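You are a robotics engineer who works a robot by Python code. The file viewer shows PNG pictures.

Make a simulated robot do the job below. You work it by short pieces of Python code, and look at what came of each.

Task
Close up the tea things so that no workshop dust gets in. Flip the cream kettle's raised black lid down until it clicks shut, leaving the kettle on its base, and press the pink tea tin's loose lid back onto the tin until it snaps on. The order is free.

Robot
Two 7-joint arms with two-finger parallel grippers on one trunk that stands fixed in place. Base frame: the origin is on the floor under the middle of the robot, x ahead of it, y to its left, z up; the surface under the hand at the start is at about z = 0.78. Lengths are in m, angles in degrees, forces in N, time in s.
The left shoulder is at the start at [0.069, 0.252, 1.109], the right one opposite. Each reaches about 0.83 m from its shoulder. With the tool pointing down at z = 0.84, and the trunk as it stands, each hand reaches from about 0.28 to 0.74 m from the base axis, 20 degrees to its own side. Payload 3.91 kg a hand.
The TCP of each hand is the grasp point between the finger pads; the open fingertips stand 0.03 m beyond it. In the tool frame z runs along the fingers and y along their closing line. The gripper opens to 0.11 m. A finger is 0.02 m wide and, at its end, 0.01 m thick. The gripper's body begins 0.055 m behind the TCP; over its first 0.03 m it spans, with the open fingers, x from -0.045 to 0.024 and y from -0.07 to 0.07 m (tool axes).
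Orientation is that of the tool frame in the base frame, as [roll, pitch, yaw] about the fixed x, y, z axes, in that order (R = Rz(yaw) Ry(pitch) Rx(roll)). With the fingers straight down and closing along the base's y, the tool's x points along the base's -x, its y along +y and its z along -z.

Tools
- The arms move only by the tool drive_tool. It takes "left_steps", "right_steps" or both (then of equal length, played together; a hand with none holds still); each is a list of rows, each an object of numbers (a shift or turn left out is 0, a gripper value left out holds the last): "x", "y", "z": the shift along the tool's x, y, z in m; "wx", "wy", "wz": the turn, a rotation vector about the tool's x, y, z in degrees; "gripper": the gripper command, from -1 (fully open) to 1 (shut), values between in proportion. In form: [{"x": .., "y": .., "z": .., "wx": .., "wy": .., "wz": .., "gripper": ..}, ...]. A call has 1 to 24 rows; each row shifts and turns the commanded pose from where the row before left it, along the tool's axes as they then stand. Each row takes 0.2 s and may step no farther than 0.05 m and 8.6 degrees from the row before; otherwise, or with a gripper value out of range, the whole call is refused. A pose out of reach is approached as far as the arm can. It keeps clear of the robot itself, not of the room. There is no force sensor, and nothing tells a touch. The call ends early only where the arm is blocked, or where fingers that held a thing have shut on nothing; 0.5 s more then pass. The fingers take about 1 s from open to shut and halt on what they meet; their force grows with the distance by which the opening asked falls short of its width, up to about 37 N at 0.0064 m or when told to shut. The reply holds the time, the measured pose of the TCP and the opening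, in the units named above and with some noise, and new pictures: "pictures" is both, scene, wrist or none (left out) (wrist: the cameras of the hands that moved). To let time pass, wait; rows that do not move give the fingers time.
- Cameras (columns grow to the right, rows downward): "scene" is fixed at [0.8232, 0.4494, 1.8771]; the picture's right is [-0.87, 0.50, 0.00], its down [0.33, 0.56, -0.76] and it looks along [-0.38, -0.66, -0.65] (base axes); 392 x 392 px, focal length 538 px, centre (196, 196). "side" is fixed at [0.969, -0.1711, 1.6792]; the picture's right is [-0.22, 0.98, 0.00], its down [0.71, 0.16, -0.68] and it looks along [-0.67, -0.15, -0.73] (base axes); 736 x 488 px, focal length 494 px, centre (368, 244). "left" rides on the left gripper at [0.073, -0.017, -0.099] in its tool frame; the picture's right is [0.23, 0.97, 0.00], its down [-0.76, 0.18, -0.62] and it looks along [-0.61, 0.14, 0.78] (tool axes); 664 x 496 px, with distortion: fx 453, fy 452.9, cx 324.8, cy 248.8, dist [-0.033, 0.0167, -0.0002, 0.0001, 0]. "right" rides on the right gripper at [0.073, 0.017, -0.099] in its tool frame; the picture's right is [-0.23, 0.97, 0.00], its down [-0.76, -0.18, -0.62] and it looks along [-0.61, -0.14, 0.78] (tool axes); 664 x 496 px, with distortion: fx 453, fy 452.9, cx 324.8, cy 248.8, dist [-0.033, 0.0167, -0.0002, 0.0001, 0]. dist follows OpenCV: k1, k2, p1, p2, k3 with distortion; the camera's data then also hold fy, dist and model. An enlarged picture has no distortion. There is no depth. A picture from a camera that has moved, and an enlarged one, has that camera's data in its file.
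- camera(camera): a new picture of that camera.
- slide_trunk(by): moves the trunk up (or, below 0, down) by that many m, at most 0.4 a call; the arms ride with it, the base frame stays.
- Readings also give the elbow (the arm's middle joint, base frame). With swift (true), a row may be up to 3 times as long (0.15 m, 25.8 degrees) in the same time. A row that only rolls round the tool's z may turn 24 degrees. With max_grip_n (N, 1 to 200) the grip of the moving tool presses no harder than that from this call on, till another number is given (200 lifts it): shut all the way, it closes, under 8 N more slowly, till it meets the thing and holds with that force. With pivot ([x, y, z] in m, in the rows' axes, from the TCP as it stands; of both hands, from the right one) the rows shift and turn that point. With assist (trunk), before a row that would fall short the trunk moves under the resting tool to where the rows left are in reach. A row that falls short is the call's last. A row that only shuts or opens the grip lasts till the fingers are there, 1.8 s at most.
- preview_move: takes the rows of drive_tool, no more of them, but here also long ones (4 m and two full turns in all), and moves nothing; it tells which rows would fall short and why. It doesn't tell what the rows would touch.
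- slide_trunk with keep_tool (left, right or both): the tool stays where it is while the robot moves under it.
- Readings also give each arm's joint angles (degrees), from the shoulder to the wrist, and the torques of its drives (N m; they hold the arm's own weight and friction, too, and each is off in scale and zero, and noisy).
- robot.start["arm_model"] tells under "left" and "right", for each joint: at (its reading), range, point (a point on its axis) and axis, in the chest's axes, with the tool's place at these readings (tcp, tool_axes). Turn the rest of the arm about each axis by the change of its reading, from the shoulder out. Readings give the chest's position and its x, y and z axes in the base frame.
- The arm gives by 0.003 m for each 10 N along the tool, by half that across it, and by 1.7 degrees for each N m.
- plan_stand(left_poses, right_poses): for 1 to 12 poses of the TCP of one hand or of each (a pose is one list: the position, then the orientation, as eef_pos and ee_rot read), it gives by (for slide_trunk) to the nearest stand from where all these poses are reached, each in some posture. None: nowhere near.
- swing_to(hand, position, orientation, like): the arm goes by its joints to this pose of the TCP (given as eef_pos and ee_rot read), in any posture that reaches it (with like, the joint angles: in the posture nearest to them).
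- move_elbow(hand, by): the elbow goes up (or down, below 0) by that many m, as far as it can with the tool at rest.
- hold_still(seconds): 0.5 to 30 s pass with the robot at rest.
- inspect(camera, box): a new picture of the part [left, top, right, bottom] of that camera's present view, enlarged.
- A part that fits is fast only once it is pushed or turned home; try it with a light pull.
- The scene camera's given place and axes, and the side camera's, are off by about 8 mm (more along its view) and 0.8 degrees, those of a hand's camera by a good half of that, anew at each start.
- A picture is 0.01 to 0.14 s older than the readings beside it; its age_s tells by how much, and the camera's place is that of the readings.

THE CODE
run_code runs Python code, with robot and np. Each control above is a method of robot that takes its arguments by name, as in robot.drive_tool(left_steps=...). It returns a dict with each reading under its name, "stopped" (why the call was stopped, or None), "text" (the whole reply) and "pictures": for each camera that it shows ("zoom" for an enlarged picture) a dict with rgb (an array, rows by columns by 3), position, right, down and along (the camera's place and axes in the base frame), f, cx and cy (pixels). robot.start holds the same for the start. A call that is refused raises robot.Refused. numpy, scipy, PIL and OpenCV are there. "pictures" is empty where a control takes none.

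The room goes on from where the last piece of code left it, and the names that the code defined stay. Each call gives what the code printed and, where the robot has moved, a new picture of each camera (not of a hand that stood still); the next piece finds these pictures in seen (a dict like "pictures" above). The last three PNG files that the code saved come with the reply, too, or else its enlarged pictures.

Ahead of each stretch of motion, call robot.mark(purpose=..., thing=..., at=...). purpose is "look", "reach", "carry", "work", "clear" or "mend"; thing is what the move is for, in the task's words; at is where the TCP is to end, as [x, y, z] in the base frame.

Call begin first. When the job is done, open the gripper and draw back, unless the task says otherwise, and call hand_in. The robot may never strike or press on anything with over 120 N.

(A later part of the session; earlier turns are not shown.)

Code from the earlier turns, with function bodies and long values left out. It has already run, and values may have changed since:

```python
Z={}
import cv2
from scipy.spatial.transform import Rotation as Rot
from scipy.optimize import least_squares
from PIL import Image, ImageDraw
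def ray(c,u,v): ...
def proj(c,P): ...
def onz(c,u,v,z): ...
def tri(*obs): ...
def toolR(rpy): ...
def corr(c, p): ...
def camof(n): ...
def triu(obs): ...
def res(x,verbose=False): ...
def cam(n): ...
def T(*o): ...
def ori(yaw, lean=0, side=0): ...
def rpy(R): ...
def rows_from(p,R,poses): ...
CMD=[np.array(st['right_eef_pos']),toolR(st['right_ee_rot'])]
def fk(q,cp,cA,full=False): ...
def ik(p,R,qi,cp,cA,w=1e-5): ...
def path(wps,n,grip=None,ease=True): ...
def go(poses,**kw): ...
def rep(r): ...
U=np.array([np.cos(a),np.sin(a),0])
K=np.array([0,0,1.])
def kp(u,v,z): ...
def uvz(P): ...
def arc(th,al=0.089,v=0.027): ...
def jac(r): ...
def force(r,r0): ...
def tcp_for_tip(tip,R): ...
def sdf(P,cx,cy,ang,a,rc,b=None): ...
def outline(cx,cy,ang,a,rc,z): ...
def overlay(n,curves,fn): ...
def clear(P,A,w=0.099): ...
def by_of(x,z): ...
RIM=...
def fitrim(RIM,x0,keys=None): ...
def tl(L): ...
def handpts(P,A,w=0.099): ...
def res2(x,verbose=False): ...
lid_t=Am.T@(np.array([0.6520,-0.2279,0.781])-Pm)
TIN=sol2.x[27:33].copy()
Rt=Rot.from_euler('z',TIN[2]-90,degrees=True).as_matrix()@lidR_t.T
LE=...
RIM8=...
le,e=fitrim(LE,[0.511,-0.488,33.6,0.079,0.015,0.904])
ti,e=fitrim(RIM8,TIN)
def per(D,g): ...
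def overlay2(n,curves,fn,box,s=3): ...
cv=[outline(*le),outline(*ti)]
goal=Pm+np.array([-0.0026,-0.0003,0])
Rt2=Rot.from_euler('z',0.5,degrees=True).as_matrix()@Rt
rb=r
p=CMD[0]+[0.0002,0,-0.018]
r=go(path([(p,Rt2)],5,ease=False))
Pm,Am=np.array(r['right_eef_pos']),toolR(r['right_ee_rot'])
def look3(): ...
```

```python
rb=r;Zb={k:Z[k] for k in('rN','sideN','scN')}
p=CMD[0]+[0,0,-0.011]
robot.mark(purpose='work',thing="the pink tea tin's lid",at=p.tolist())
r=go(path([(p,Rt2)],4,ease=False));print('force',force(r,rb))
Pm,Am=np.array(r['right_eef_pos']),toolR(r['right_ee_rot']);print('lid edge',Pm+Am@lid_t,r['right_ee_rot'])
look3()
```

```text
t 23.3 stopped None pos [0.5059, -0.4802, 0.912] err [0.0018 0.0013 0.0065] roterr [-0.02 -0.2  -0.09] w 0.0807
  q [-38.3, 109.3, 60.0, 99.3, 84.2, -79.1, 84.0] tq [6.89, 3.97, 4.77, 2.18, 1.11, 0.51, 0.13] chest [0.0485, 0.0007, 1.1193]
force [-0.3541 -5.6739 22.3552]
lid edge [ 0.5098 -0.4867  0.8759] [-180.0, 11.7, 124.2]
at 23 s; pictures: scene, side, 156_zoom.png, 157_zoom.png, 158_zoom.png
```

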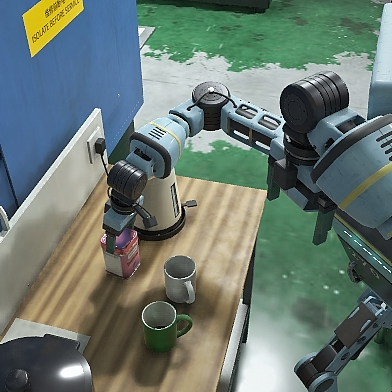

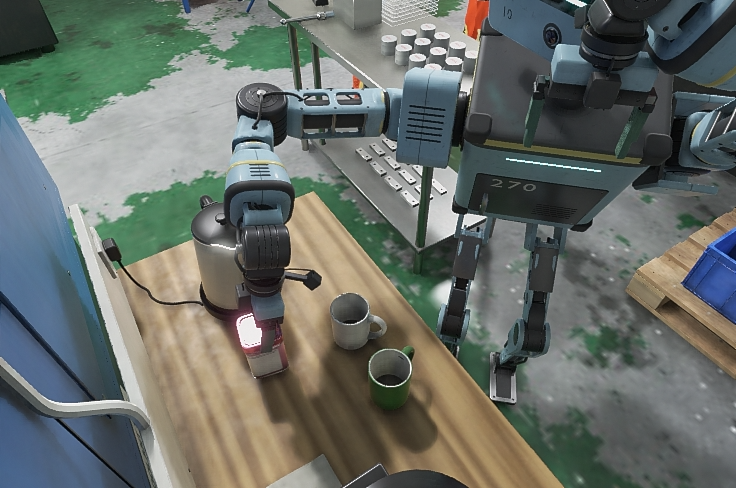

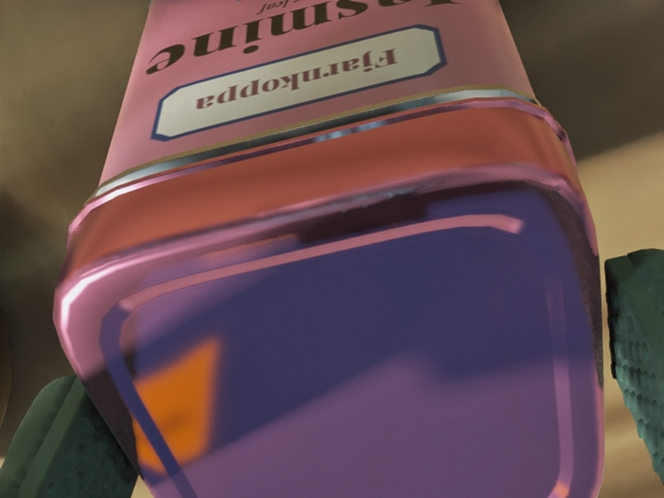

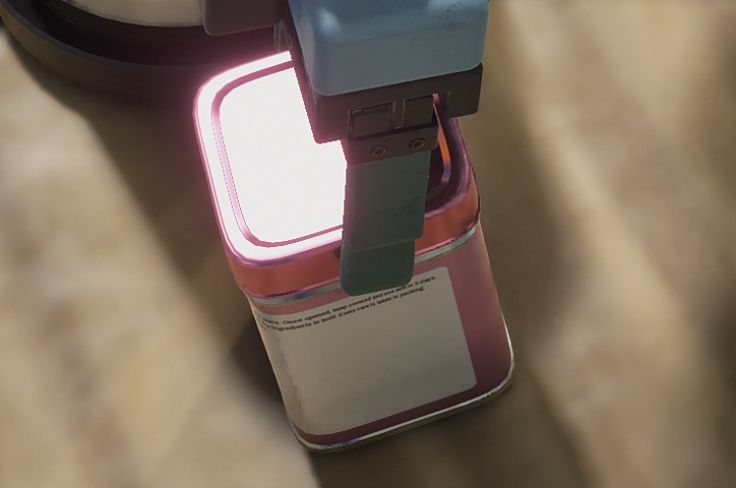

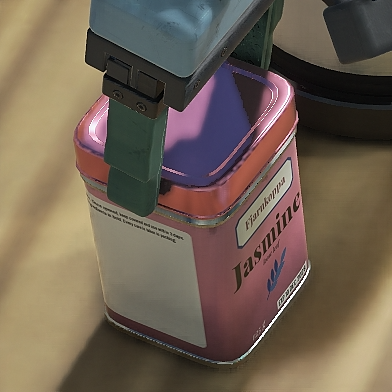

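```python
Zp={k:Z[k] for k in('rN','sideN','scN')}
p=CMD[0]+[0,0,0.0145]
robot.mark(purpose='work',thing="the pink tea tin's lid",at=p.tolist())
r=go(path([(p,Rt2)],4,ease=False));print('force',force(r,rb))
Pm,Am=np.array(r['right_eef_pos']),toolR(r['right_ee_rot']);print('lid edge',Pm+Am@lid_t,r['right_ee_rot'])
look3()
def shift(a,b,box):
    g=lambda c:cv2.cvtColor(c['rgb'],cv2.COLOR_RGB2GRAY)
    m=cv2.matchTemplate(g(b),g(a)[box[1]:box[3],box[0]:box[2]],cv2.TM_CCOEFF_NORMED);_,v,_,l=cv2.minMaxLoc(m);return l[0]-box[0],l[1]-box[1],round(v,2)
print('label in scene',shift(Zp['scN'],Z['scN'],(230,190,300,310)),'label in hand camera',shift(Zp['rN'],Z['rN'],(170,40,430,125)))
```

```text
t 24.6 stopped None pos [0.5034, -0.4817, 0.9184] err [-0.0007 -0.0002 -0.0016] roterr [-0.1   0.1   0.01] w 0.0807
  q [-37.3, 108.8, 60.0, 99.8, 84.8, -79.9, 83.8] tq [17.58, 4.36, 13.76, -0.78, -0.31, -0.09, 0.05] chest [0.052, -0.0003, 1.1186]
force [ 0.248  -0.6081 -3.7247]
lid edge [ 0.5072 -0.488   0.8823] [179.9, 11.4, 124.1]
label in scene (2, -7, 0.69) label in hand camera (0, 0, 0.99)
at 25 s; pictures: scene, right, side, 161_zoom.png, 162_zoom.png, 163_zoom.png
```

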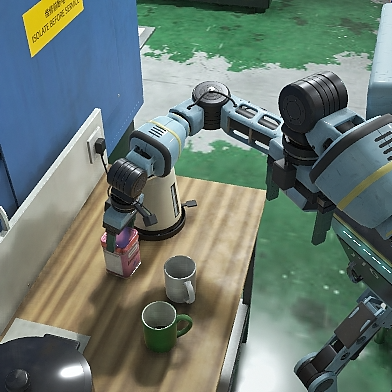

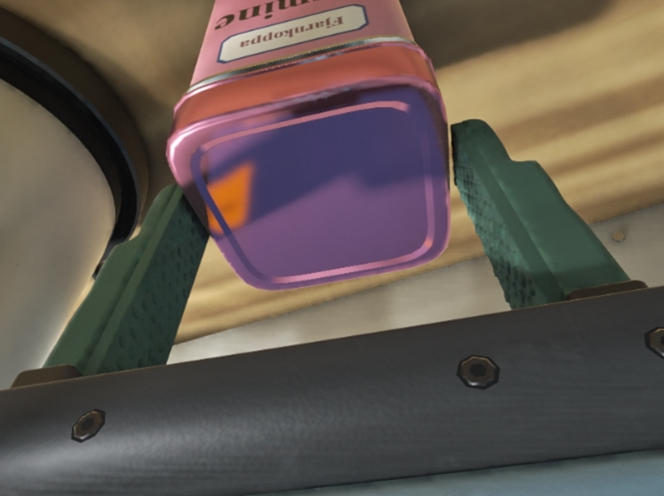

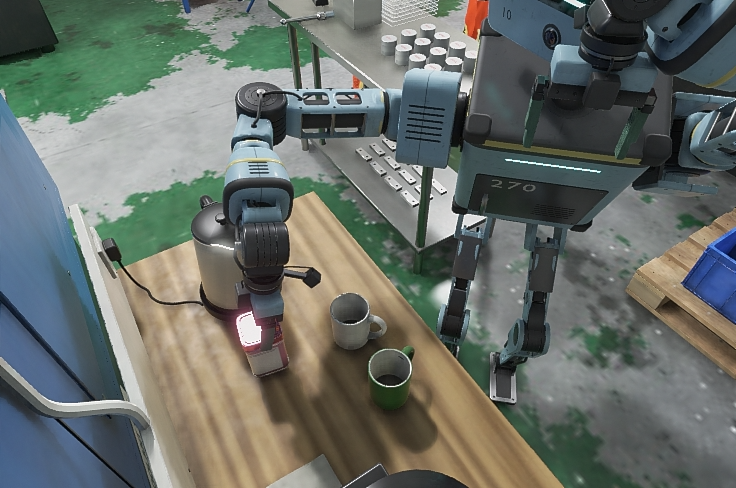

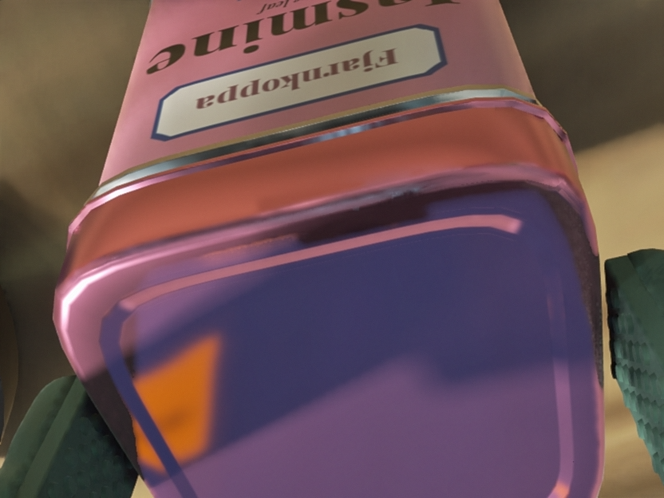

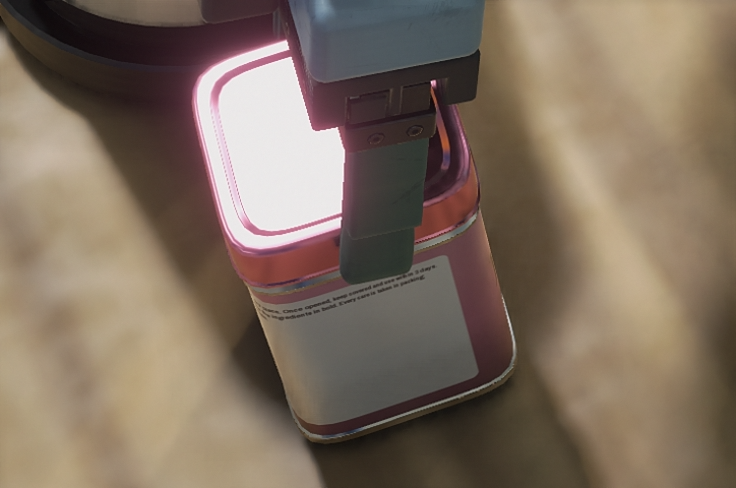

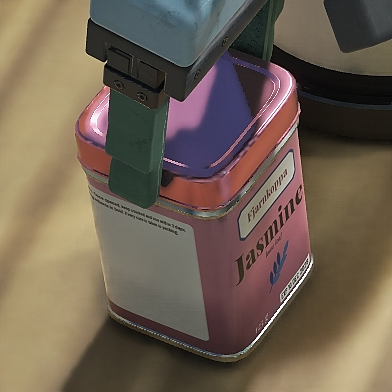

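```python
p=CMD[0]+[0,0,-0.0068]
robot.mark(purpose='work',thing="the pink tea tin with its lid on",at=p.tolist())
r=go(path([(p,Rt2)],3,ease=False));print('force',force(r,rb))
pe=np.array([0.46,-0.41,1.10])
ps=[(p,Rt2,-0.9)]+path([(p-0.05*Rt2[:,2],Rt2),(pe,ori(-50,8))],9)
cl=[clear(q[0],q[1],0.105) for q in ps];print({k:round(float(min(c[k] for c in cl)),3) for k in cl[0]})
t=robot.preview_move(right_steps=rows_from(*CMD,ps))['text'];print(t)
if 'every row' in t and r['right_eef_pos'][2]<0.9138:
    robot.mark(purpose='clear',thing="the pink tea tin",at=pe.tolist())
    r=go(ps)
    Z['side_e']=robot.inspect(camera='side',box=[160,185,430,420])['pictures']['zoom']
    Z['sc_ke']=robot.inspect(camera='scene',box=[90,110,220,245])['pictures']['zoom']
    Z['sc_te']=robot.inspect(camera='scene',box=[88,218,154,284])['pictures']['zoom']
    print('tin',shift(Z['sc_t'],Z['sc_te'],(230,200,300,310)),'kettle',shift(Z['sc_k'],Z['sc_ke'],(235,210,272,315)),'switch',shift(Z['sc_k'],Z['sc_ke'],(272,255,325,290)))
```

```text
t 25.6 stopped None pos [0.5038, -0.4807, 0.9137] err [-0.0003  0.0008  0.0005] roterr [0.   0.   0.01] w 0.0807
  q [-37.7, 109.1, 59.6, 99.7, 84.5, -79.2, 84.1] tq [14.37, 4.42, 12.06, -1.47, -0.28, 0.05, -0.01] chest [0.0517, 0.0001, 1.1187]
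force [-3.9132  0.1875  4.7005]
{'kettle': 0.048, 'tin': 0.017, 'wm': 0.112, 'gm': 0.159, 'cook': 0.287, 'handle': 0.263, 'wall': 0.168}
every row is in reach
t 28.2 stopped None pos [0.4598, -0.4095, 1.1004] err [-0.0002  0.0005  0.0004] roterr [-0.09 -0.2   0.1 ] w 0.105
  q [-20.5, 112.6, 71.1, 105.3, 101.3, -103.6, 86.0] tq [14.43, 6.88, 11.48, -2.74, -0.1, -0.1, 0.01] chest [0.0512, 0.0005, 1.1205]
tin (4, 0, 0.84) kettle (0, 0, 1.0) switch (0, 0, 1.0)
at 28 s; pictures: scene, right, side, 168_zoom.png, 169_zoom.png, 170_zoom.png
```

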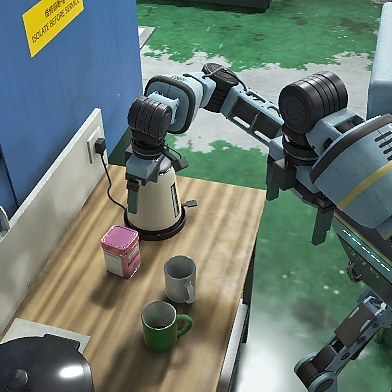

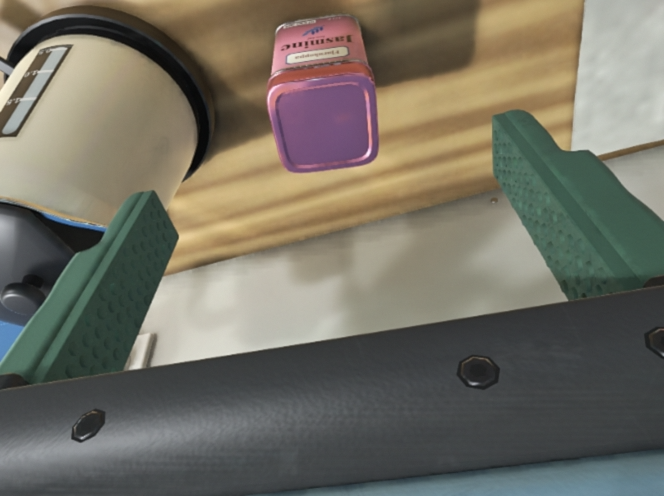

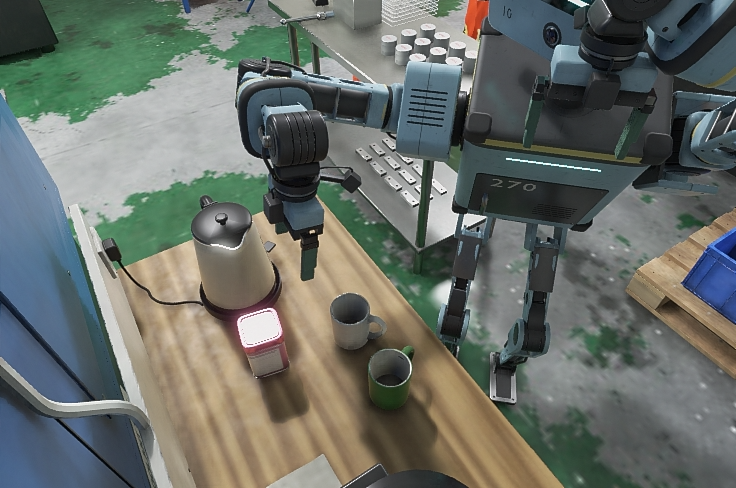

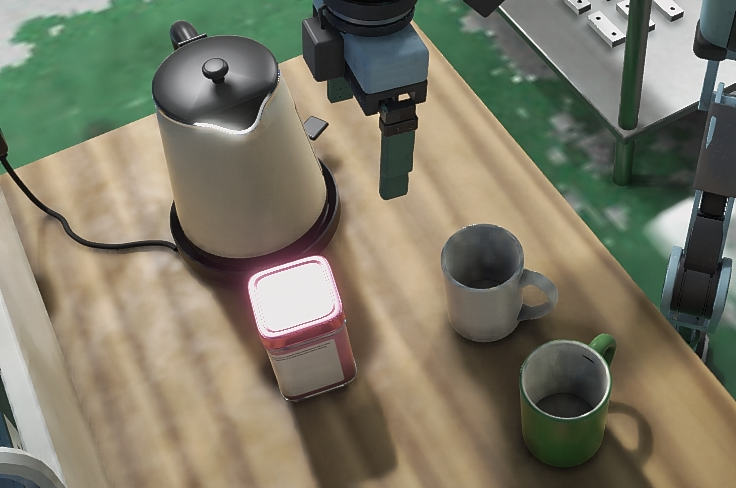

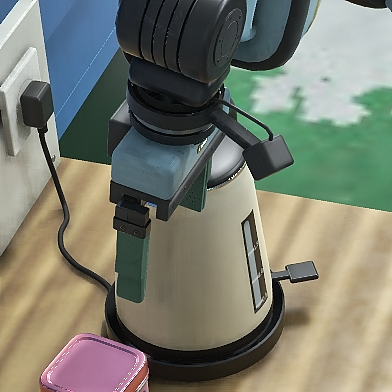

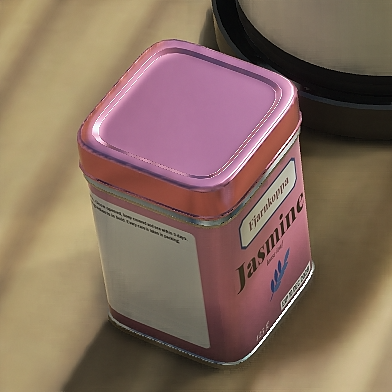

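```python
KL={'r3_w':[(50,290),(62,212),(95,160),(150,112),(240,70),(350,56),(450,71),(538,112),(62,380),(110,452),(603,466)],
'side_k3':[(91,270),(105,205),(150,143),(230,85),(320,61),(560,125),(585,185),(570,262),(110,325),(170,377),(250,402)],
'sc_k3':[(71,202),(80,168),(110,141),(280,150),(300,185),(296,215),(270,242),(236,254),(86,233)]}
def f(x):
    n=np.cos(x[4])*K-np.sin(x[4])*U;c0=kp(*x[:3]);o_=[]
    for k,ps_ in KL.items():
        for u,v in ps_:
            o,d=ray(cam(k),u,v);P=o+d*((c0-o)@n)/(d@n);o_.append(np.linalg.norm(P-c0)-x[3])
    return np.array(o_)
s=least_squares(f,[0.063,0,0.996,0.059,0]);print(s.x[:4],'tilt',np.degrees(s.x[4]),s.fun.std())
Z['side_ke']=robot.inspect(camera='side',box=[185,195,265,255])['pictures']['zoom']
print('knob against pressed state',shift(Z['side_k4'],Z['side_ke'],(280,140,395,235)))
Z['r_e']=robot.inspect(camera='right',box=[0,180,140,330])['pictures']['zoom']
```

```text
[ 0.062  -0.0008  0.9969  0.0595] tilt -0.732352903241222 0.0009088067289520588
knob against pressed state (0, 0, 1.0)
at 28 s; pictures: 172_zoom.png, 173_zoom.png
```

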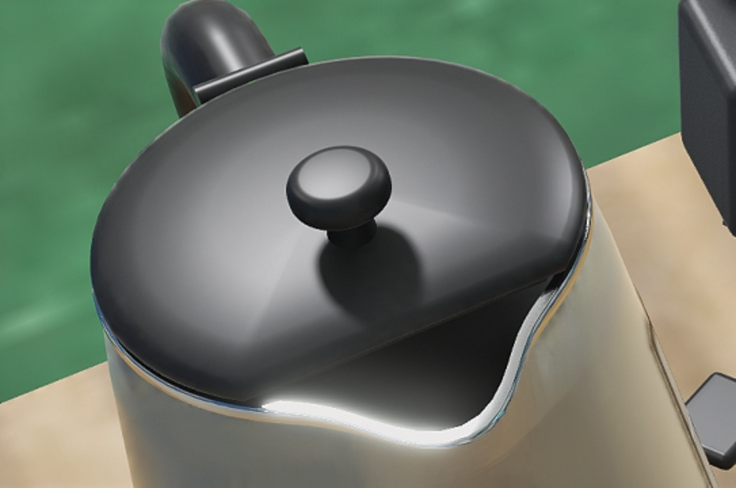

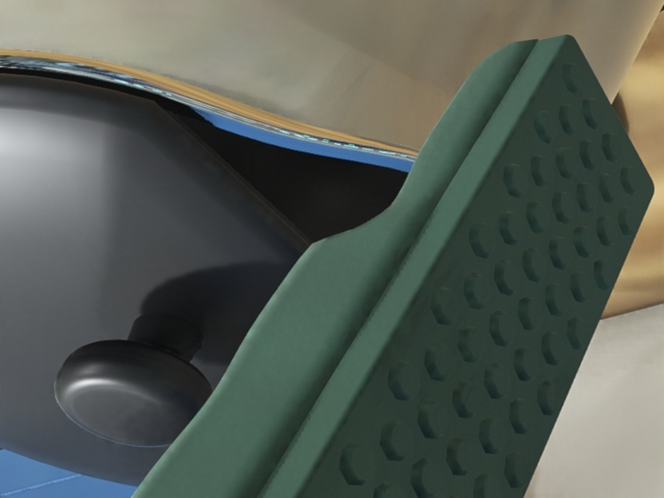

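Request:
hand_in()

```text
Handed in.
```

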